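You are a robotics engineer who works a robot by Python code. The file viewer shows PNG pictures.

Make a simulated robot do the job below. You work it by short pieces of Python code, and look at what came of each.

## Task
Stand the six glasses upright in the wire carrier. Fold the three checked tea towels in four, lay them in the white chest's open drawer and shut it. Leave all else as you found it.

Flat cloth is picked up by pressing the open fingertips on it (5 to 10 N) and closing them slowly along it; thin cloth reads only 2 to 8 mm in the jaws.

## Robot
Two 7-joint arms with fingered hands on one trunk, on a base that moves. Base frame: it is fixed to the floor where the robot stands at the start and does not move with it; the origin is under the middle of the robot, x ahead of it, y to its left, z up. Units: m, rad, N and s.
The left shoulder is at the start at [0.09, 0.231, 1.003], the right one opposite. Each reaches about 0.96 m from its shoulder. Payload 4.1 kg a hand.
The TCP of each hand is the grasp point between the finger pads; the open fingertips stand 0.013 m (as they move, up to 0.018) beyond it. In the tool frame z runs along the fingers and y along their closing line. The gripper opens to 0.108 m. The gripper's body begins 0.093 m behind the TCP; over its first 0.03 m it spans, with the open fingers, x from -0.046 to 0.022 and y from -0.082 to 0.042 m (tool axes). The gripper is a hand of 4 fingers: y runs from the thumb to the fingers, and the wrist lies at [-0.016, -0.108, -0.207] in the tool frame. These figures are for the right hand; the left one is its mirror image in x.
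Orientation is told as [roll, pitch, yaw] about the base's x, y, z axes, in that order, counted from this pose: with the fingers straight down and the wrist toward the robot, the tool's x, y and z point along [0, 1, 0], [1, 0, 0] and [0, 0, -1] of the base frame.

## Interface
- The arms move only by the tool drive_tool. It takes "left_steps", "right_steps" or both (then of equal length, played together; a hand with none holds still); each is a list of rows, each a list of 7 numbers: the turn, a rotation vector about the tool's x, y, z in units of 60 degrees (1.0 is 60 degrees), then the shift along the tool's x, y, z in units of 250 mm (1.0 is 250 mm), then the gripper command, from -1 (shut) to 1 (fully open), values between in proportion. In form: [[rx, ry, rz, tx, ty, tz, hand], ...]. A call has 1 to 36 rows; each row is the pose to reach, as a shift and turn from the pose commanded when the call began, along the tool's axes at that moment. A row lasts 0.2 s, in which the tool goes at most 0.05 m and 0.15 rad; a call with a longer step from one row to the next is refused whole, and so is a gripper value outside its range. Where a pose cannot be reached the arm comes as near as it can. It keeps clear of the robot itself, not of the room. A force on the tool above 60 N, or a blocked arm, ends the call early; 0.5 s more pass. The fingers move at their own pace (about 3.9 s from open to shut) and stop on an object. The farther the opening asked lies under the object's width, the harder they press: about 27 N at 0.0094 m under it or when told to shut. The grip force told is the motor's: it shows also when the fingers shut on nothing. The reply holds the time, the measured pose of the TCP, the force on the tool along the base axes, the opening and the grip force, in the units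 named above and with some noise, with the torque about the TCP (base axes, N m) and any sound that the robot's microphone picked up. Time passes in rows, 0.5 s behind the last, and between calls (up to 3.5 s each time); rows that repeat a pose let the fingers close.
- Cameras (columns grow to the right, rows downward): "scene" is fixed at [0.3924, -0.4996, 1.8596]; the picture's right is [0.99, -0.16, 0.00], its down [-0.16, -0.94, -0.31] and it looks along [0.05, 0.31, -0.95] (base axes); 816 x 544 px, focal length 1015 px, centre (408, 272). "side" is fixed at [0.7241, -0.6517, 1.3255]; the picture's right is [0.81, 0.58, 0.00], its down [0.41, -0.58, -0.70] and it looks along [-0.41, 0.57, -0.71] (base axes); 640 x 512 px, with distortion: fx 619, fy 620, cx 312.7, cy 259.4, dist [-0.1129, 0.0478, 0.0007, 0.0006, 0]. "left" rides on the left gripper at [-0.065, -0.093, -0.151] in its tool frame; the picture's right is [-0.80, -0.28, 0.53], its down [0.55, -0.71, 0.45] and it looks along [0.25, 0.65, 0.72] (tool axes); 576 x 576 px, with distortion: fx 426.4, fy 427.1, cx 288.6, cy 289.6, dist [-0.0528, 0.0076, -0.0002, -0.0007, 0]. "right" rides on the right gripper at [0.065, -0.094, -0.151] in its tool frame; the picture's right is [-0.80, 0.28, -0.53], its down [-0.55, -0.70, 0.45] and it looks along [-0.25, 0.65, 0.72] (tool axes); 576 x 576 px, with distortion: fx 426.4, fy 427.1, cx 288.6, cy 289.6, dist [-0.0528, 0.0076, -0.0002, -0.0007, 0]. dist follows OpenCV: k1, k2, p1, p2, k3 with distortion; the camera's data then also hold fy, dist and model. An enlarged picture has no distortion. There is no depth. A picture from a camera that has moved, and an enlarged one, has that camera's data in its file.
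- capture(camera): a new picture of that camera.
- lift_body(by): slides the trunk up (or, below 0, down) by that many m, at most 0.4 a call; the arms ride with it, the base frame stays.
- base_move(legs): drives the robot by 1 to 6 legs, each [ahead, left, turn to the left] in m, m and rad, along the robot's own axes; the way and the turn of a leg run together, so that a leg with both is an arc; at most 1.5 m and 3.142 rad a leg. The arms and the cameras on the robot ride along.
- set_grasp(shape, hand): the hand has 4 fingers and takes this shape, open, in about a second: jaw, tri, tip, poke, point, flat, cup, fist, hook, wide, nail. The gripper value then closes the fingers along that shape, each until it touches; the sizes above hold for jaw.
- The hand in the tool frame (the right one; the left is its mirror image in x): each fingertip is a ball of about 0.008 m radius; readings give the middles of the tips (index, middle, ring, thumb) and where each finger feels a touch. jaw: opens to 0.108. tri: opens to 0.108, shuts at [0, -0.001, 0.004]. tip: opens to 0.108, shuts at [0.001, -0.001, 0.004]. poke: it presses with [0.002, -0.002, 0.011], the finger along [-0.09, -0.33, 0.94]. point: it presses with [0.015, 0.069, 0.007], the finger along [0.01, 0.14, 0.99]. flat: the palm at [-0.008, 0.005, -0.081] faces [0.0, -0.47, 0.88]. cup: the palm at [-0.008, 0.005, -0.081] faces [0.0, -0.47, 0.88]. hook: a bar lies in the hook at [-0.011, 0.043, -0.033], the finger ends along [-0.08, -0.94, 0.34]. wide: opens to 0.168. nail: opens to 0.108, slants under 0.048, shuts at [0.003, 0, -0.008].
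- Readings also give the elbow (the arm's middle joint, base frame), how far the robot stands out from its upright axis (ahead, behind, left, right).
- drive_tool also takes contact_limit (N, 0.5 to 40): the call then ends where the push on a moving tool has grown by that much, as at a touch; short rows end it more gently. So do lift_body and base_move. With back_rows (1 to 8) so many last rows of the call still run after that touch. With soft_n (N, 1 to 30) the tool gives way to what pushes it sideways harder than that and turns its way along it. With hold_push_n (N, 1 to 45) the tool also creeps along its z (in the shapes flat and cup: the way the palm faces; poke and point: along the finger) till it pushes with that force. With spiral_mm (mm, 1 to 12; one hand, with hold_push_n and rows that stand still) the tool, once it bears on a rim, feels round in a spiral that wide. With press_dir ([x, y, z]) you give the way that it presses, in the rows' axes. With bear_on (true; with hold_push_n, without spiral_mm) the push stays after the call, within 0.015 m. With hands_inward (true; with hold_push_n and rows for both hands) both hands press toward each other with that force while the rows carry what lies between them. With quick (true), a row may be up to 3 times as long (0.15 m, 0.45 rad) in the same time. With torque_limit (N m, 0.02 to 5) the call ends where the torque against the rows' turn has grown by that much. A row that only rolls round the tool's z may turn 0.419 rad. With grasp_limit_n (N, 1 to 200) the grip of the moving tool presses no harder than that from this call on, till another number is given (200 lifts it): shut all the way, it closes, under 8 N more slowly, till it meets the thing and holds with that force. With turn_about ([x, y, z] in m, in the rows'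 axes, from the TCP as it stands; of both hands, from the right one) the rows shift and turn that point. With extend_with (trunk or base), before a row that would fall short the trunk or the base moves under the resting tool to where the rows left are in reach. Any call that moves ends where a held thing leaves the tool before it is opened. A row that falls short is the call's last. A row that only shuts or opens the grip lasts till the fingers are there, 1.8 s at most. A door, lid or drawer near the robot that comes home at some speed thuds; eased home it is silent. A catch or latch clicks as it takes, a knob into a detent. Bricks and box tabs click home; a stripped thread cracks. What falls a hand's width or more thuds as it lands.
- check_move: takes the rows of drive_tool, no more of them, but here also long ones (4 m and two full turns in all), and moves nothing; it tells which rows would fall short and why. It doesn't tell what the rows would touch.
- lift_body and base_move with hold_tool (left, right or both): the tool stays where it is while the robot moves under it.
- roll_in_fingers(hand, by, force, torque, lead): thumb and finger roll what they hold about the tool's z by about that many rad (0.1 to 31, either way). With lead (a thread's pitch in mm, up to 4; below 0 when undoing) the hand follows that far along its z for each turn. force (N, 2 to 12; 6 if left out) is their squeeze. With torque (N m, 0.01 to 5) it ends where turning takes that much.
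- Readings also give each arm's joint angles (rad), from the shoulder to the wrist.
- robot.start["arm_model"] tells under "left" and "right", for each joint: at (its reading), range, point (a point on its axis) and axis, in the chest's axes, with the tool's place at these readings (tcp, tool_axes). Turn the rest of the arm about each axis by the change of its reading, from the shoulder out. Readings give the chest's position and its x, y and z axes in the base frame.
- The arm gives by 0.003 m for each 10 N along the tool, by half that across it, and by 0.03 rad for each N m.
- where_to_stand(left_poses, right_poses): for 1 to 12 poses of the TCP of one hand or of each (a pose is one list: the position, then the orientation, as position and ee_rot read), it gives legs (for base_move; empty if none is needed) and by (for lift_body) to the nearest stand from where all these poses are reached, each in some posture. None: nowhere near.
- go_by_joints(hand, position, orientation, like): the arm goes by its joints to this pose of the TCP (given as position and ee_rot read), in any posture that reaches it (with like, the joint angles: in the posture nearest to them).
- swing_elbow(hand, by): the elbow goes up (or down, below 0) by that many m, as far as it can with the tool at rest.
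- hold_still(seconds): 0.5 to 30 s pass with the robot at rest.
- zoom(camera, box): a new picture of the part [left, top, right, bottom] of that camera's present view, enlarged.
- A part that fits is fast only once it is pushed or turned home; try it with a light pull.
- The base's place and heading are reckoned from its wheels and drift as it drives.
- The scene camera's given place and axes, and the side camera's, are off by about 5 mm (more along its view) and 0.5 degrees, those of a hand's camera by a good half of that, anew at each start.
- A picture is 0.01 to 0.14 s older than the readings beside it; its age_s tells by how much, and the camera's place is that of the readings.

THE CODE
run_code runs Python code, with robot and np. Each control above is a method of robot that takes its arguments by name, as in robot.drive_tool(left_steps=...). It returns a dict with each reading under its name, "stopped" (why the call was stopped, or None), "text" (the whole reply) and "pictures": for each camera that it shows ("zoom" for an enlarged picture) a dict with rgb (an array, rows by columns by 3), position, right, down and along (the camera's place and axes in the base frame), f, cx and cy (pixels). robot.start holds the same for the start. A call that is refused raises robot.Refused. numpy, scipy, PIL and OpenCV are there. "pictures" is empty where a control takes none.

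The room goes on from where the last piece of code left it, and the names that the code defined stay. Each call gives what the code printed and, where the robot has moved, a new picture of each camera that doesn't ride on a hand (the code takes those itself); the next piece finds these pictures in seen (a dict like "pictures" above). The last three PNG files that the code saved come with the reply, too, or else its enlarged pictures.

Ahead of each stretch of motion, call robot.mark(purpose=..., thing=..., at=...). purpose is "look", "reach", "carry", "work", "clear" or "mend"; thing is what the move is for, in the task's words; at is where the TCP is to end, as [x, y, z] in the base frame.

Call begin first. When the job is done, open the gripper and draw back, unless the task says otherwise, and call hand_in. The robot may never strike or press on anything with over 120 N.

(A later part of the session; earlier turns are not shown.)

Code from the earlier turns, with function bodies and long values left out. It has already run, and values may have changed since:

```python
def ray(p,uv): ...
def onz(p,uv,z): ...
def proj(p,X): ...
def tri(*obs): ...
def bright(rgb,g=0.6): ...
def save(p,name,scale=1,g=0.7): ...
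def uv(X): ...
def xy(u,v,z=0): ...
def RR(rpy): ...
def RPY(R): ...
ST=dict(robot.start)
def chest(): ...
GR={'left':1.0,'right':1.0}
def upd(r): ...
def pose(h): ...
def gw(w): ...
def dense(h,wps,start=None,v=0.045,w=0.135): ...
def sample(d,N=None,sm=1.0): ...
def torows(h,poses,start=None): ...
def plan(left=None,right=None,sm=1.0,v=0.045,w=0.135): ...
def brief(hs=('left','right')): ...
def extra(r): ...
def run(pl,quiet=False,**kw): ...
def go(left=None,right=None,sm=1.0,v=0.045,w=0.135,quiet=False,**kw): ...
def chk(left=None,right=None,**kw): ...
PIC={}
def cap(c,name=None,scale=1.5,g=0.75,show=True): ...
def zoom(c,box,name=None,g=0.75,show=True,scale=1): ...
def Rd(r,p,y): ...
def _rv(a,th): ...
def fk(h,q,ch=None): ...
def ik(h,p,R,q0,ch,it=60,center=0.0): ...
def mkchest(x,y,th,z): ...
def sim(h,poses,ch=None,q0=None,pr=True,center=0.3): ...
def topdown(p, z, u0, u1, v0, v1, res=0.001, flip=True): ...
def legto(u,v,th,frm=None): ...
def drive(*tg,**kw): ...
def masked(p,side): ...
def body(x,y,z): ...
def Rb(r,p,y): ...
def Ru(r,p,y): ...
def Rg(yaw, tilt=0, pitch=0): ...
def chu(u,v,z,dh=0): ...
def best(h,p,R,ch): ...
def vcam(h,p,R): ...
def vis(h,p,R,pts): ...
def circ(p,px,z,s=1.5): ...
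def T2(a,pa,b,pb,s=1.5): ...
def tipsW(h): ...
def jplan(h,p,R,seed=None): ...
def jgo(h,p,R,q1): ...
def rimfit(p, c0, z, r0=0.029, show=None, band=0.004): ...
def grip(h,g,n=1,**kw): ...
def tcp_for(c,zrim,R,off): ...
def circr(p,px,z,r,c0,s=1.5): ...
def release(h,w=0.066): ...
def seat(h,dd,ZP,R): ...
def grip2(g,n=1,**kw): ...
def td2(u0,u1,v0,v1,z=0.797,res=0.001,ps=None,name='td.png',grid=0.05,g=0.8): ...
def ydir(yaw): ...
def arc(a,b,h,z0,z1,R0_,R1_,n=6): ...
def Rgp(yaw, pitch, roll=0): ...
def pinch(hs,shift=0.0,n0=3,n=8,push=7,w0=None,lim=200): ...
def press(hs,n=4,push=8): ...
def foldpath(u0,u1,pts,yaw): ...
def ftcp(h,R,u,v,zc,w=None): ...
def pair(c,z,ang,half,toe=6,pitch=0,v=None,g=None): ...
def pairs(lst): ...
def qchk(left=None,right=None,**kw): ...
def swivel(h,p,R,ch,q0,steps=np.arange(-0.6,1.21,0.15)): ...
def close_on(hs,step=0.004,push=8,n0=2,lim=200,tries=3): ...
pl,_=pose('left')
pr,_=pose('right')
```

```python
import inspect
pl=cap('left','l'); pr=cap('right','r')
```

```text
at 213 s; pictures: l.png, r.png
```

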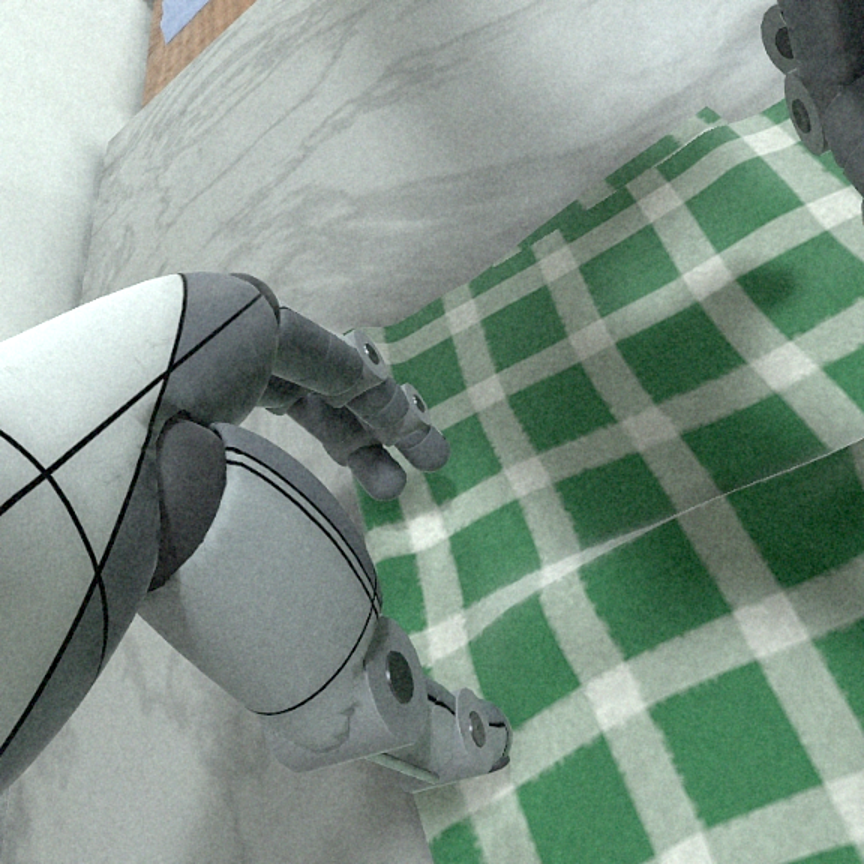

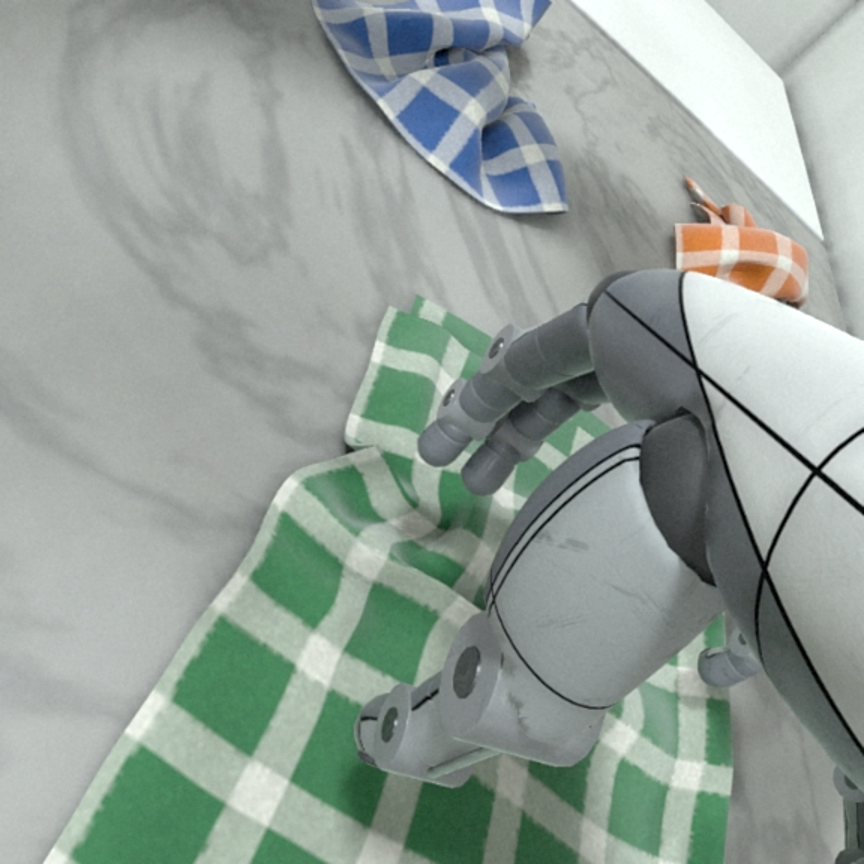

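```python
brief()
td2(-1.02,-0.58,-1.12,-0.72,z=0.802,res=0.0007,ps=[pl,pr])
print(ST.keys())
print(uv(tipsW('left')).round(3),uv(tipsW('right')).round(3))
```

```text
t=212.8 stopped=None base=[-0.4227, -0.7712, -0.875] chestz=1.2737
 left: xyz=[0.0001, -1.2914, 0.8354] uv=[-0.8152, -1.0016, 0.8354] rpy=[0.002, 0.014, -2.428] F=[0.0, 0.0, 0.4] w=0.0768 gf=0.1 q=[1.061, 0.476, -1.185, 1.314, 1.562, -0.915, -0.705] elbow=[-0.49, -0.76, 1.13]
 right: xyz=[-0.0972, -1.1683, 0.8599] uv=[-0.8129, -0.8447, 0.8599] rpy=[-0.004, 0.012, 0.649] F=[-0.4, 0.6, -1.7] w=0.0758 gf=0.1 q=[0.988, 0.733, -1.377, 1.995, 1.129, -0.785, -0.077] elbow=[-1.23, -0.73, 1.14]
dict_keys(['stopped', 'text', 'time_s', 'left_position', 'left_ee_rot', 'left_ft_force', 'left_moment', 'left_width', 'left_grip_force', 'left_shape', 'left_fingertips', 'left_joint angles', 'left_elbow', 'right_position', 'right_ee_rot', 'right_ft_force', 'right_moment', 'right_width', 'right_grip_force', 'right_shape', 'right_fingertips', 'right_joint angles', 'right_elbow', 'trunk travel left (down, up)', 'robot x, y, heading', 'stands out', 'chest position', 'chest axes', 'pictures', 'arm_model', "left joints allow a turn about the tool's z of", "right joints allow a turn about the tool's z of", 'right hand out of reach, approached as far as the arm can', 'left_mean force', 'right_mean force', 'right_touch', 'stopped in row 4 (right hand)', 'left_touch', 'stopped in row 4 (left hand)', 'stopped in row 7 (left hand)', 'stopped in row 2 (left hand)', 'stopped in row 9 (left hand)'])
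[[-0.86  -0.993  0.83 ]
 [-0.86  -1.012  0.831]
 [-0.808 -1.028  0.895]
 [-0.77  -1.006  0.834]] [[-0.767 -0.836  0.855]
 [-0.769 -0.855  0.856]
 [-0.821 -0.871  0.92 ]
 [-0.858 -0.848  0.857]]
at 213 s; pictures: td.png
```

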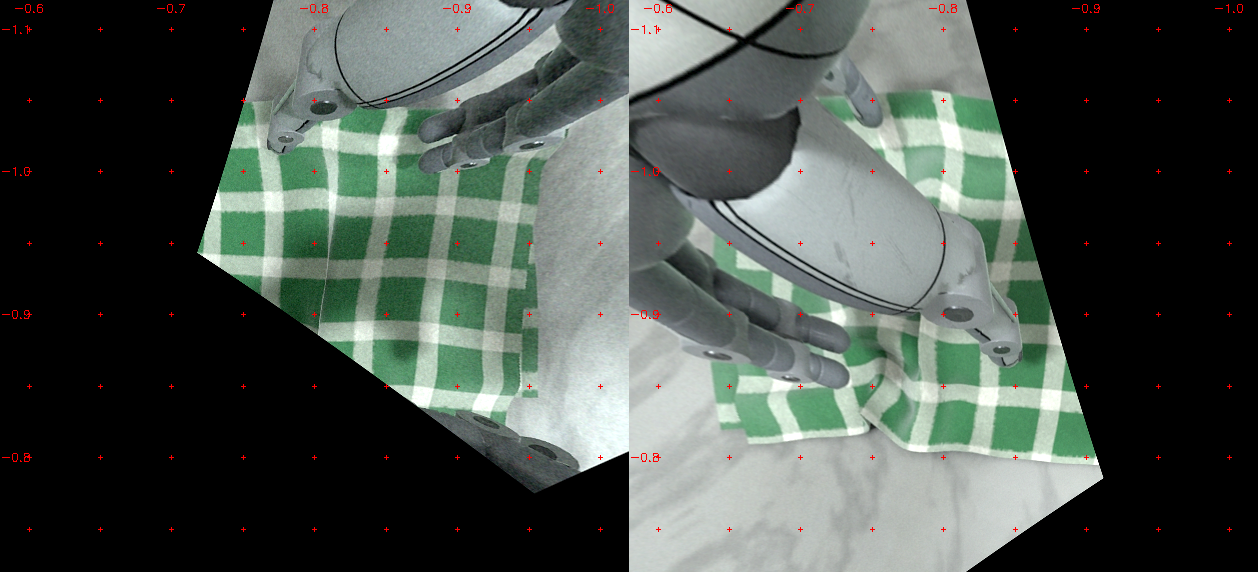

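```python
robot.mark(purpose='reach',thing='green checked tea towel',at=list(map(float,xy(-0.80,-1.015,0.815))))
r=go(left=[(xy(-0.802,-1.015,0.826),Rg(-88,0,-1),None,0.03),(xy(-0.802,-1.015,0.8145),Rg(-88,0,-1),None,0.012)],
     right=[(xy(-0.795,-0.859,0.828),Rg(88,0,-1),None,0.03),(xy(-0.795,-0.859,0.8145),Rg(88,0,-1),None,0.012)])
for k in ['left_touch','right_touch']: ST.pop(k,None)
press(('left','right'),n=5,push=10)
print(ST['text'])
```

```text
>> left joints allow a turn about the tool's z of: [0.524, -1.222]
  >> right joints allow a turn about the tool's z of: [2.269, -1.222]
t=214.1 stopped=None base=[-0.4227, -0.7712, -0.875] chestz=1.2738
 left: xyz=[0.0185, -1.2935, 0.8152] uv=[-0.8022, -1.0148, 0.8152] rpy=[-0.004, 0.019, -2.417] F=[-0.5, -0.3, 2.4] w=0.0706 gf=3.9 q=[1.049, 0.443, -1.168, 1.203, 1.595, -0.925, -0.799] elbow=[-0.5, -0.76, 1.12]
 right: xyz=[-0.0747, -1.1679, 0.8151] uv=[-0.7952, -0.8586, 0.8151] rpy=[0.004, 0.014, 0.651] F=[-0.2, -0.7, 0.9] w=0.0758 gf=0.1 q=[0.963, 0.641, -1.407, 1.845, 1.138, -0.74, -0.148] elbow=[-1.2, -0.73, 1.11]
  >> left_mean force: [-0.44, 0.41, 7.61]
  >> right_mean force: [-0.25, 0.65, 8.07]
  >> left joints allow a turn about the tool's z of: [0.524, -1.222]
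  >> right joints allow a turn about the tool's z of: [2.443, -1.222]
t=215.9 stopped=None base=[-0.4227, -0.7712, -0.875] chestz=1.2739
 left: xyz=[0.0178, -1.2942, 0.8141] uv=[-0.8032, -1.0149, 0.8141] rpy=[-0.002, 0.009, -2.419] F=[0.0, 0.5, 9.2] w=0.0636 gf=0.5 q=[1.045, 0.435, -1.159, 1.183, 1.606, -0.925, -0.824] elbow=[-0.5, -0.76, 1.12]
 right: xyz=[-0.0736, -1.1678, 0.8141] uv=[-0.7943, -0.8592, 0.8141] rpy=[-0.003, 0.004, 0.653] F=[-1.4, 0.6, 11.4] w=0.0763 gf=0.1 q=[0.96, 0.637, -1.405, 1.834, 1.14, -0.728, -0.162] elbow=[-1.2, -0.73, 1.11]
[[-0.8425, -1.0083, 0.8102], [-0.8416, -1.0261, 0.8102], [-0.7964, -1.0424, 0.8752], [-0.764, -1.0172, 0.8116]]
[[-0.7489, -0.8515, 0.8089], [-0.7504, -0.8697, 0.8108], [-0.8029, -0.8856, 0.8737], [-0.8392, -0.8625, 0.8113]]
time_s: 215.9
left_position: [0.0178, -1.2942, 0.8141]
left_ee_rot: [-0.002, 0.009, -2.419]
left_ft_force: [0.0, 0.5, 9.2]
left_mean force: [-0.44, 0.41, 7.61]
left_moment: [-0.21, 0.44, 0.21]
left_width: 0.0636
left_grip_force: 0.5
left_shape: tri
left_fingertips: [[-0.0082, 0.039, 0.0036], [0.0096, 0.0388, 0.0035], [0.0276, -0.0063, -0.0611], [0.0038, -0.0391, 0.0028]]
left_joint angles: [1.045, 0.435, -1.159, 1.183, 1.606, -0.925, -0.824]
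left_elbow: [0.089, -0.903, 1.118]
right_position: [-0.0736, -1.1678, 0.8141]
right_ee_rot: [-0.003, 0.004, 0.653]
right_ft_force: [-1.4, 0.6, 11.4]
right_mean force: [-0.25, 0.65, 8.07]
right_moment: [0.19, -0.35, 0.11]
right_width: 0.0763
right_grip_force: 0.1
right_shape: tri
right_fingertips: [[0.0091, 0.0452, 0.005], [-0.0091, 0.0442, 0.0032], [-0.0268, -0.008, -0.0595], [-0.0046, -0.0448, 0.003]]
right_joint angles: [0.96, 0.637, -1.405, 1.834, 1.14, -0.728, -0.162]
right_elbow: [-0.472, -1.328, 1.112]
left joints allow a turn about the tool's z of: [0.524, -1.222]
right joints allow a turn about the tool's z of: [2.443, -1.222]
trunk travel left (down, up): [-0.781, 0.159]
robot x, y, heading: [-0.4227, -0.7712, -0.875]
stands out: [0.75, 0.29, 0.39, 0.46]
chest position: [-0.4212, -0.7773, 1.2739]
chest axes: [[0.6389, -0.7692, -0.0025], [0.7693, 0.6389, 0.0005], [0.0012, -0.0022, 1.0]]
at 216 s; pictures: scene, side
```

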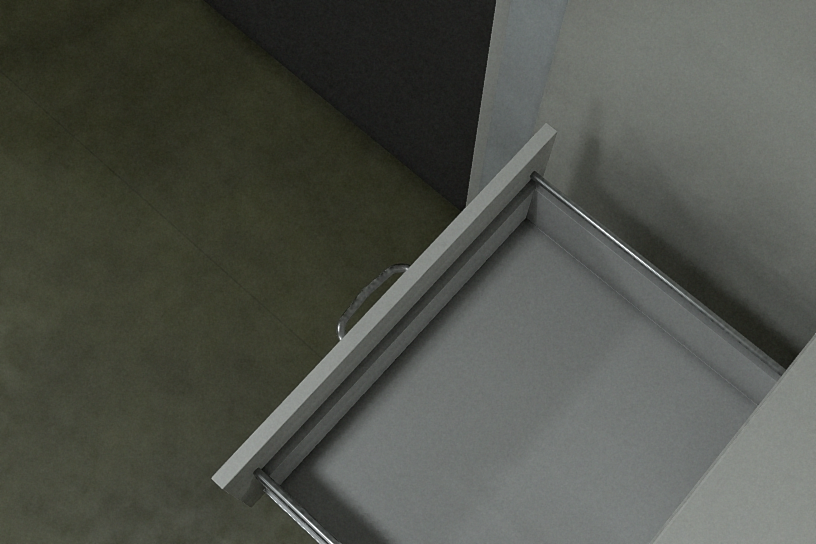

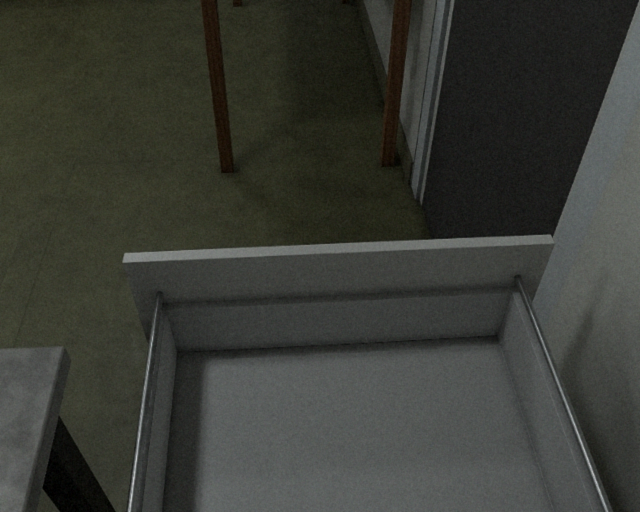

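```python
def cop(h):
    F=np.array(ST[h+'_ft_force']);M=np.array(ST[h+'_moment']);p,R=pose(h)
    r=np.array([-M[1],M[0],0])/max(F[2],1)
    return (R.T@r)[:2].round(3),F[2]
robot.mark(purpose='work',thing='green checked tea towel',at=list(map(float,xy(-0.80,-1.015,0.813))))
GR['left']=gw(0.0636)
def close_sched(hs,wend,dp,step=0.004,push=10,n0=2,dp0=0):
    args={};n=int(np.ceil((max(ST[h+'_width'] for h in hs)-wend)/step))
    for h in hs:
        g0=gw(ST[h+'_width']);g1=gw(wend) if wend>0 else -1
        rows=[[-dp0/60*(j+1)/n0,0,0,0,0,0,float(g0)] for j in range(n0)]+[[-(dp0+dp*j/n)/60,0,0,0,0,0,float(g0+(g1-g0)*j/n)] for j in range(1,n+1)]
        args[h+'_steps']=rows
    r=upd(robot.drive_tool(**args,hold_push_n=push));extra(r)
    for h in hs: GR[h]=args[h+'_steps'][-1][6]
    brief(hs)
    for h in hs: print(h,cop(h),ST[h+'_fingertips'])
    return r
r=close_sched(('left','right'),0.035,-0.3,dp0=1.1,n0=3)
pl=cap('left','l'); pr=cap('right','r')
```

```text
>> left joints allow a turn about the tool's z of: [0.524, -1.222]
  >> right joints allow a turn about the tool's z of: [2.443, -1.222]
t=221.8 stopped=None base=[-0.4226, -0.7712, -0.875] chestz=1.2738
 left: xyz=[0.0191, -1.2939, 0.8142] uv=[-0.802, -1.0155, 0.8142] rpy=[0.0, 0.0, -2.419] F=[1.8, 0.8, 11.7] w=0.0343 gf=0.0 q=[1.042, 0.436, -1.152, 1.185, 1.609, -0.923, -0.833] elbow=[-0.5, -0.76, 1.12]
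 right: xyz=[-0.0727, -1.1675, 0.8137] uv=[-0.7934, -0.8595, 0.8137] rpy=[0.002, -0.002, 0.649] F=[2.2, 0.3, 9.4] w=0.0307 gf=2.1 q=[0.956, 0.639, -1.403, 1.833, 1.148, -0.723, -0.168] elbow=[-1.2, -0.73, 1.11]
left (array([-0.009,  0.036]), np.float64(11.7)) [[-0.0086, 0.0247, 0.0052], [0.0098, 0.0253, 0.0041], [0.0272, -0.0077, -0.0601], [0.0021, -0.0273, 0.0032]]
right (array([0.019, 0.024]), np.float64(9.4)) [[0.0085, 0.0223, 0.0037], [-0.0097, 0.0223, 0.003], [-0.0271, -0.0064, -0.0651], [0.0005, -0.0183, 0.0024]]
at 222 s; pictures: scene, side, l.png, r.png
```

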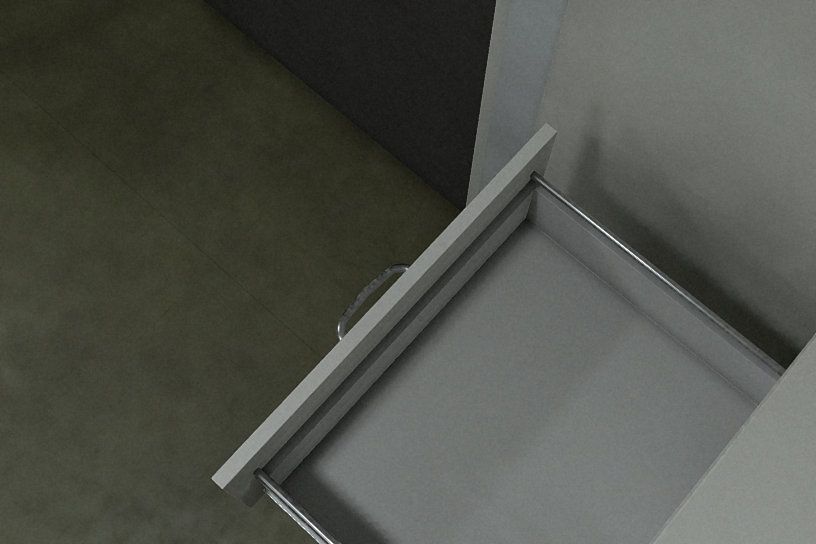

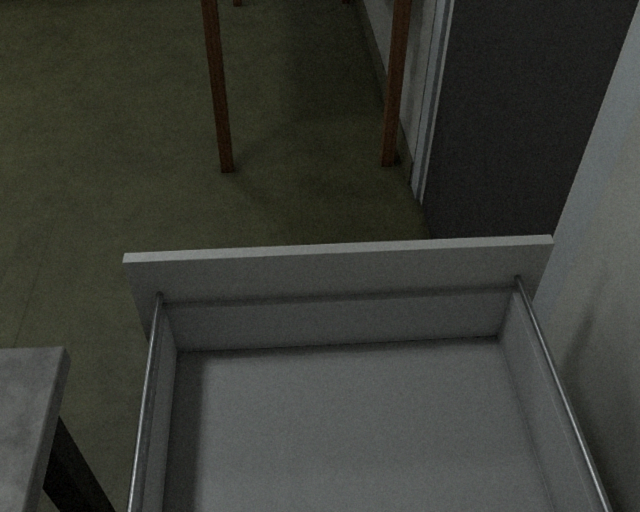

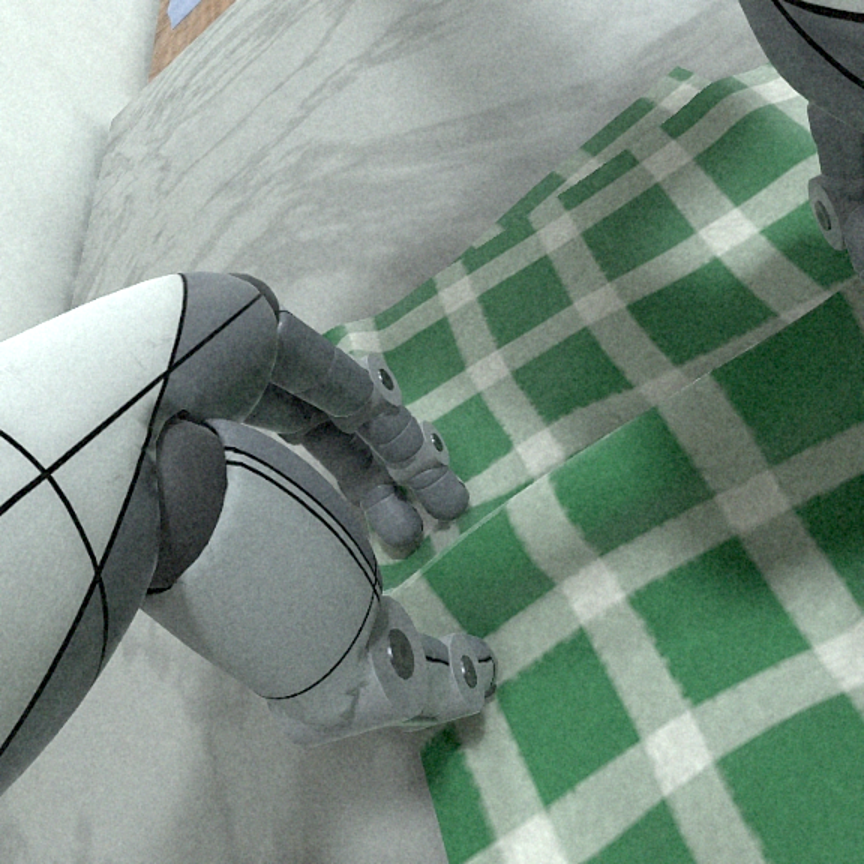

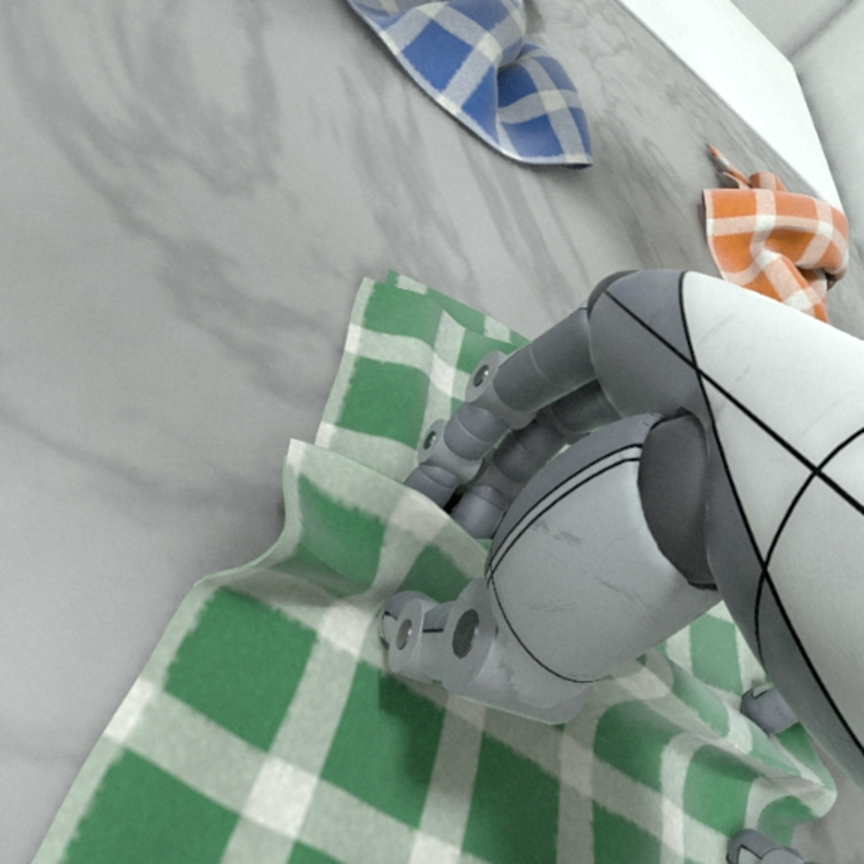

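```python
td2(-1.02,-0.58,-1.12,-0.72,z=0.802,res=0.0007,ps=[pl,pr])
```

```text
at 222 s; pictures: td.png
```

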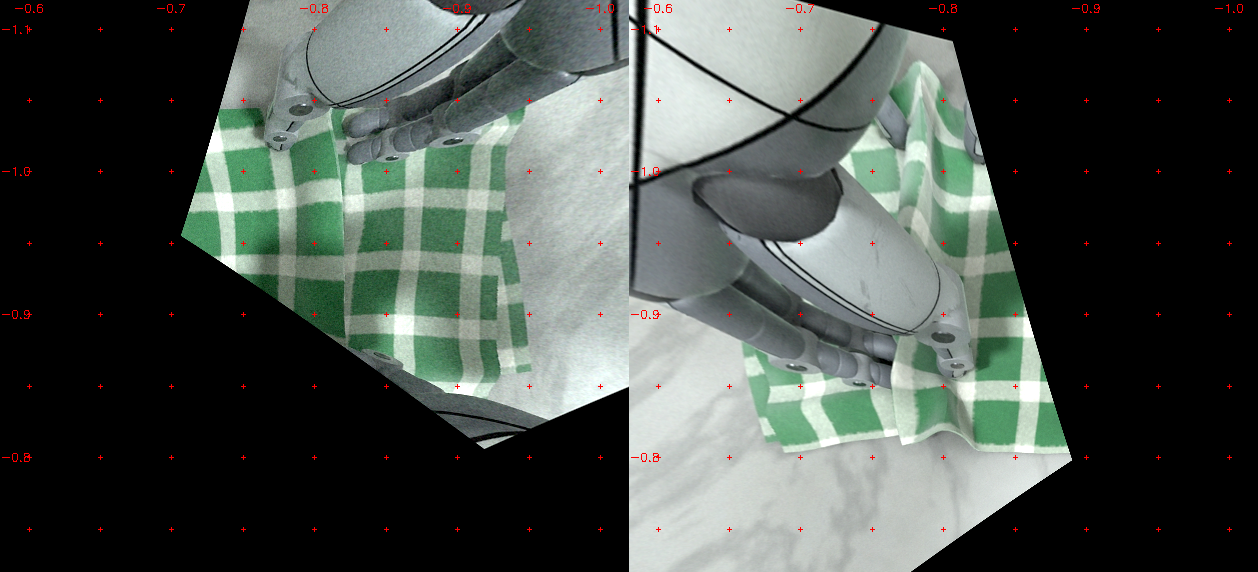

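```python
r=close_on(('left','right'),step=0.004,push=9,n0=0)
pl=cap('left','l'); pr=cap('right','r')
```

```text
>> left_mean force: [-0.59, 0.41, 8.96]
  >> right_mean force: [1.52, 0.09, 9.15]
  >> left joints allow a turn about the tool's z of: [0.524, -1.222]
  >> right joints allow a turn about the tool's z of: [2.443, -1.222]
t=224.5 stopped=None base=[-0.4227, -0.7712, -0.875] chestz=1.2738
 left: xyz=[0.0184, -1.2941, 0.8138] uv=[-0.8027, -1.0152, 0.8138] rpy=[-0.002, 0.007, -2.421] F=[-1.0, 1.6, 9.3] w=0.007 gf=27.0 q=[1.044, 0.435, -1.154, 1.183, 1.606, -0.927, -0.827] elbow=[-0.5, -0.76, 1.12]
 right: xyz=[-0.0733, -1.1686, 0.8138] uv=[-0.7946, -0.86, 0.8138] rpy=[0.0, 0.002, 0.649] F=[4.6, -0.5, 7.3] w=0.0108 gf=26.4 q=[0.958, 0.639, -1.403, 1.833, 1.145, -0.726, -0.166] elbow=[-1.2, -0.73, 1.11]
[[-0.0099, 0.0086, 0.0041], [0.0086, 0.0083, 0.0024], [0.0274, -0.0055, -0.0711], [-0.0012, -0.0069, 0.0013]]
[[0.0112, 0.0134, 0.0023], [-0.0094, 0.0114, 0.0036], [-0.0288, -0.0047, -0.071], [0.0019, -0.0033, -0.0009]]
at 224 s; pictures: scene, side, l.png, r.png
```

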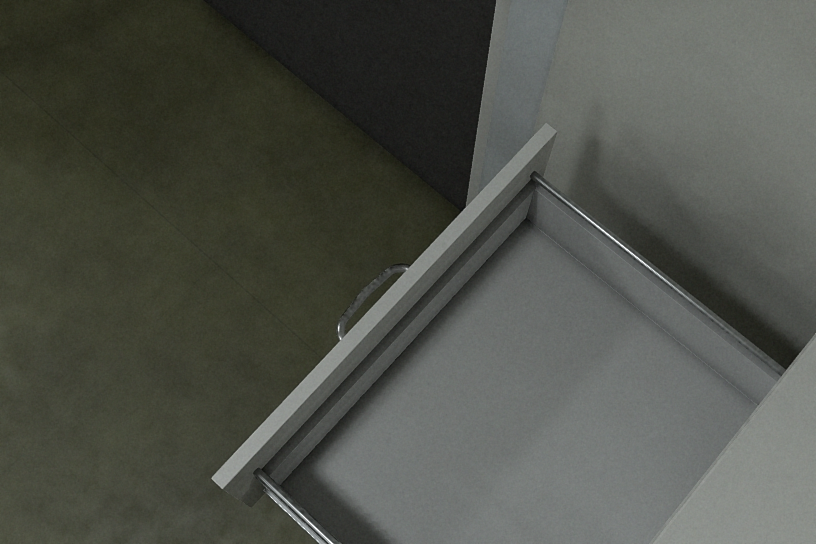

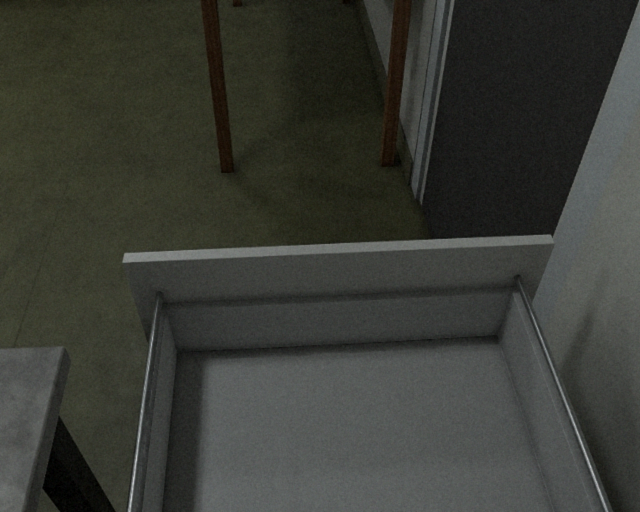

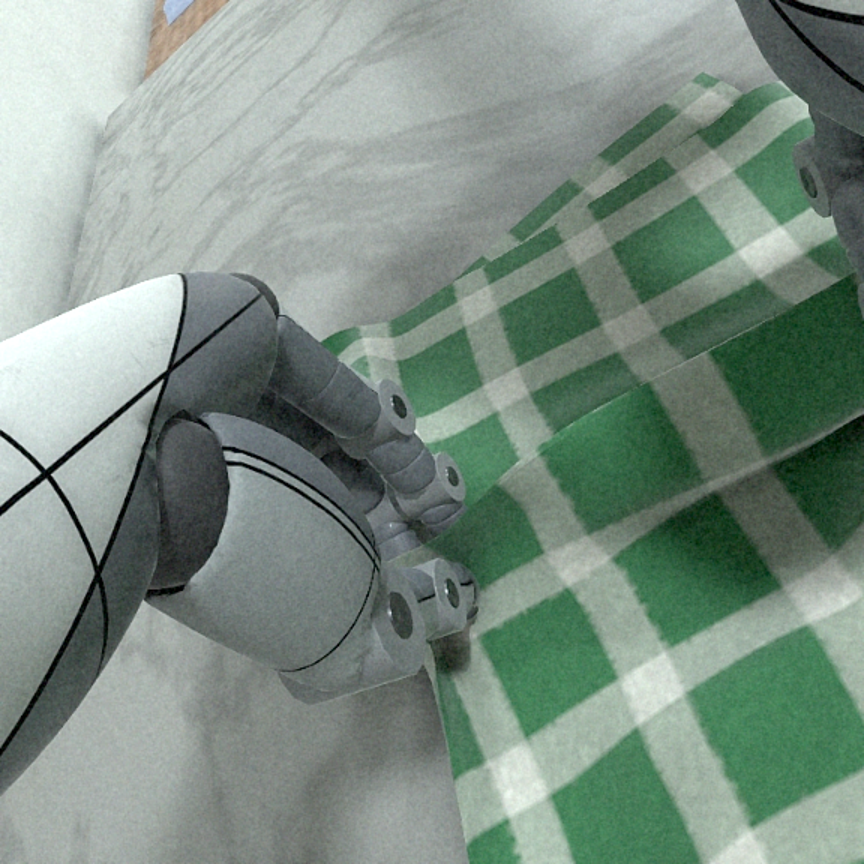

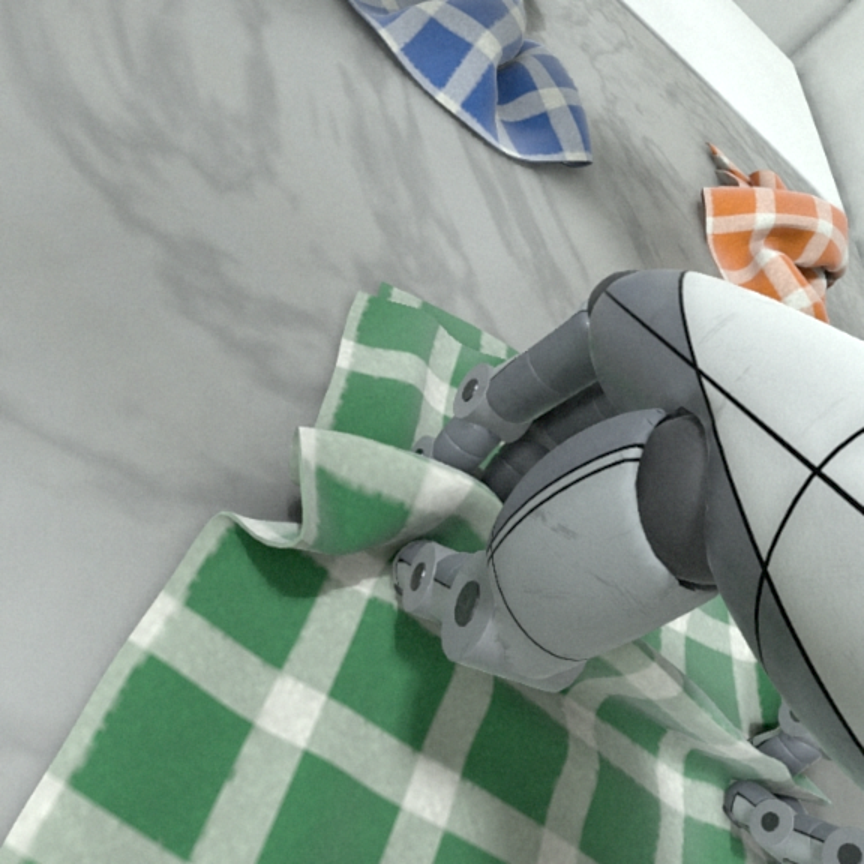

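```python
robot.mark(purpose='work',thing='green checked tea towel',at=list(map(float,xy(-0.80,-1.015,0.91))))
r=go(left=[(xy(-0.802,-1.016,0.83),Rg(-88,0,0),-1,0.012),(xy(-0.80,-1.017,0.91),Rg(-88,0,0),-1,0.025)],
     right=[(xy(-0.795,-0.860,0.83),Rg(88,0,0),-1,0.012),(xy(-0.797,-0.859,0.91),Rg(88,0,0),-1,0.025)])
pl=cap('left','l'); pr=cap('right','r')
```

```text
>> left joints allow a turn about the tool's z of: [0.873, -1.222]
  >> right joints allow a turn about the tool's z of: [1.92, -1.396]
t=226.3 stopped=None base=[-0.4227, -0.7712, -0.875] chestz=1.2733
 left: xyz=[0.0225, -1.2935, 0.9053] uv=[-0.7991, -1.0174, 0.9053] rpy=[0.0, 0.0, -2.421] F=[-0.2, 0.3, -0.8] w=0.0 gf=27.2 q=[1.126, 0.553, -1.121, 1.386, 1.62, -0.997, -0.67] elbow=[-0.47, -0.77, 1.16]
 right: xyz=[-0.0767, -1.1694, 0.907] uv=[-0.7977, -0.8585, 0.907] rpy=[0.004, 0.004, 0.651] F=[0.4, -0.9, -2.0] w=0.0055 gf=27.1 q=[1.065, 0.73, -1.325, 2.009, 1.223, -0.834, -0.063] elbow=[-1.22, -0.75, 1.16]
at 227 s; pictures: scene, side, l.png, r.png
```

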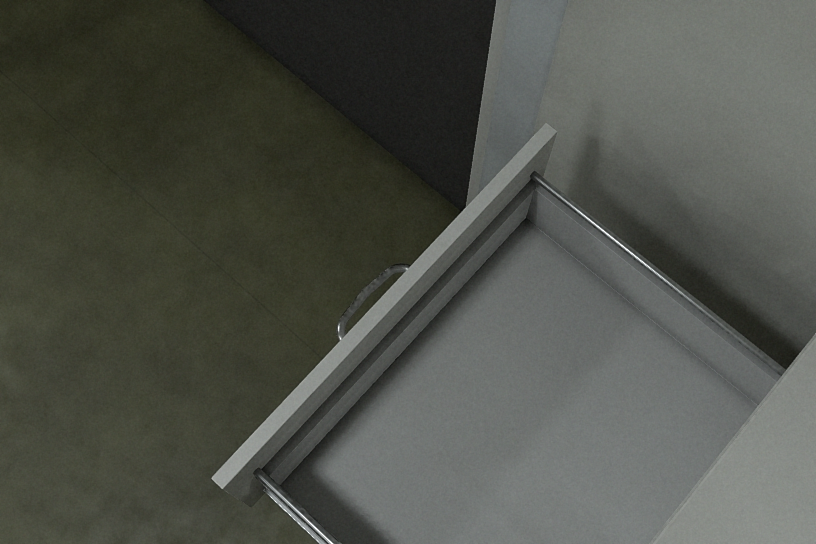

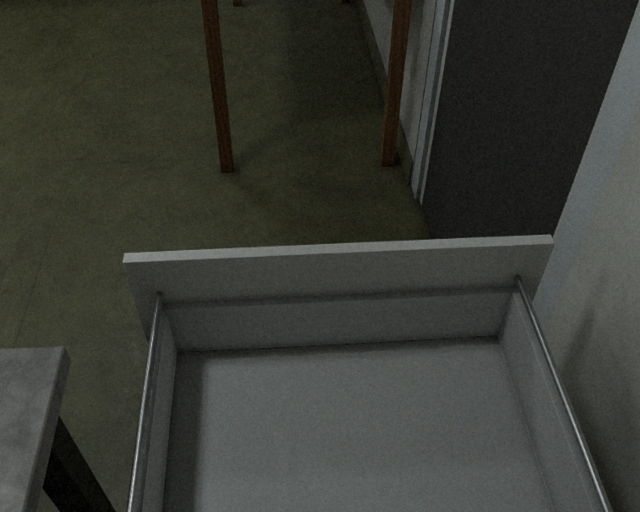

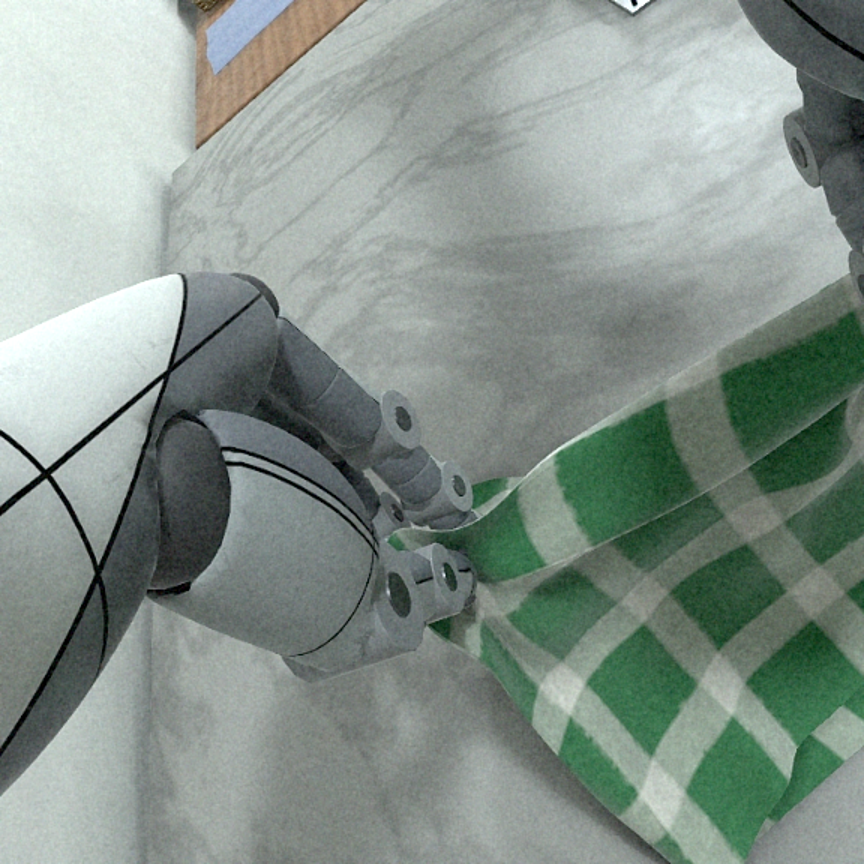

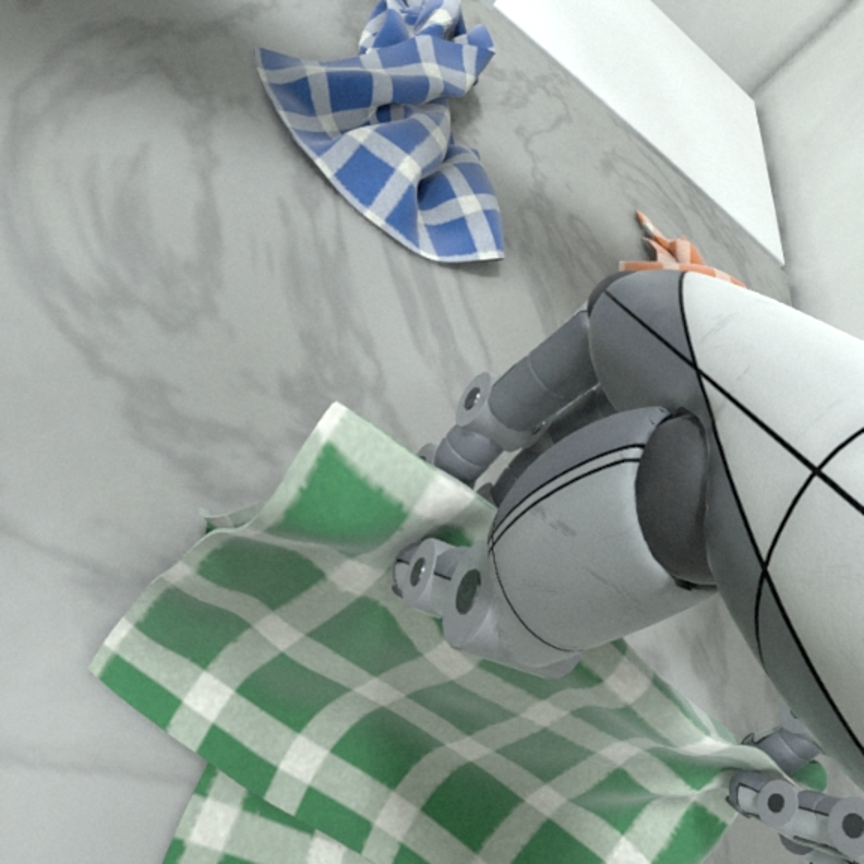

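```python
td2(-1.02,-0.58,-1.12,-0.72,z=0.802,res=0.0007,ps=[pl,pr])
print(uv(pl['position']),uv(pr['position']))
zoom('right',[0,250,300,576],'z1',3)
```

```text
[-0.7094 -0.9481  1.0576] [-0.8881 -0.7902  1.0594]
at 227 s; pictures: td.png, z1.png
```

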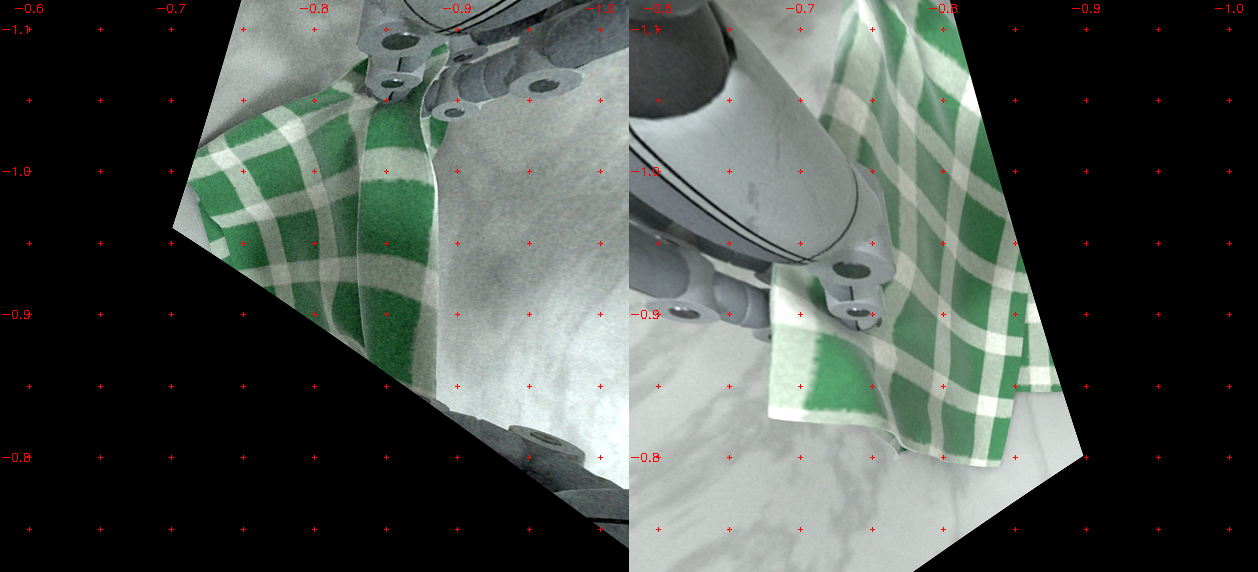

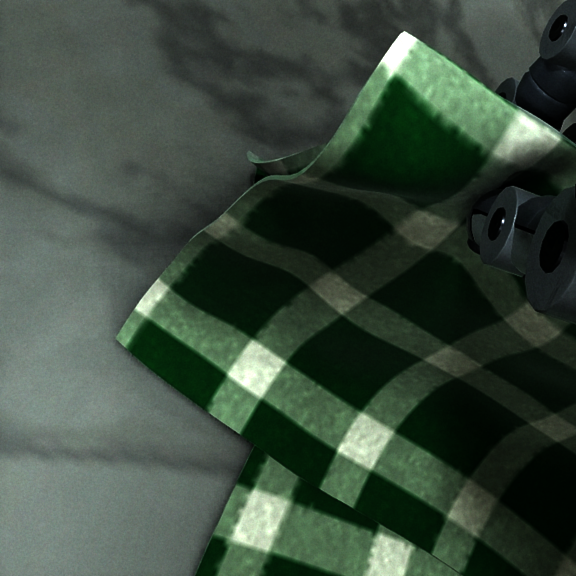

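```python
td2(-0.92,-0.78,-0.94,-0.78,z=0.802,res=0.0003,ps=[pr],grid=0.01)
```

```text
at 227 s; pictures: td.png
```

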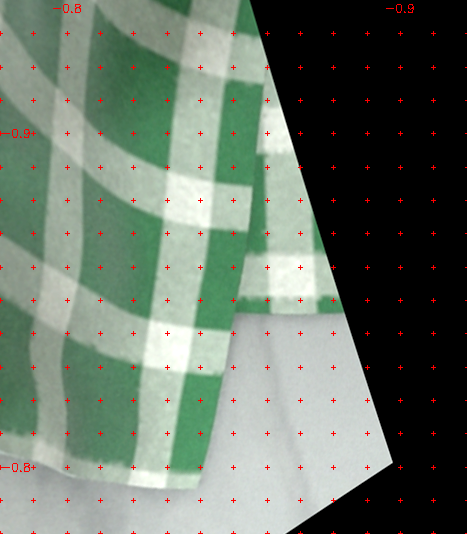

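```python
r=go(left=[(xy(-0.80,-1.018,0.975),Rg(-88,0,0),-1,0.025)],
     right=[(xy(-0.797,-0.858,0.975),Rg(88,0,0),-1,0.025)])
pl=cap('left','l'); pr=cap('right','r')
```

```text
>> left joints allow a turn about the tool's z of: [1.047, -1.222]
  >> right joints allow a turn about the tool's z of: [2.618, -1.396]
t=228.8 stopped=None base=[-0.4227, -0.7712, -0.875] chestz=1.2733
 left: xyz=[0.0214, -1.2941, 0.975] uv=[-0.8004, -1.0171, 0.975] rpy=[0.0, 0.0, -2.421] F=[-1.7, 2.7, -2.2] w=0.0 gf=26.9 q=[1.194, 0.606, -1.072, 1.471, 1.649, -1.072, -0.585] elbow=[-0.46, -0.77, 1.2]
 right: xyz=[-0.0768, -1.1687, 0.9745] uv=[-0.7974, -0.8579, 0.9745] rpy=[-0.003, -0.004, 0.651] F=[0.5, -1.3, -3.1] w=0.005 gf=26.9 q=[1.15, 0.78, -1.257, 2.093, 1.311, -0.895, -0.014] elbow=[-1.23, -0.75, 1.2]
at 230 s; pictures: scene, side, l.png, r.png
```

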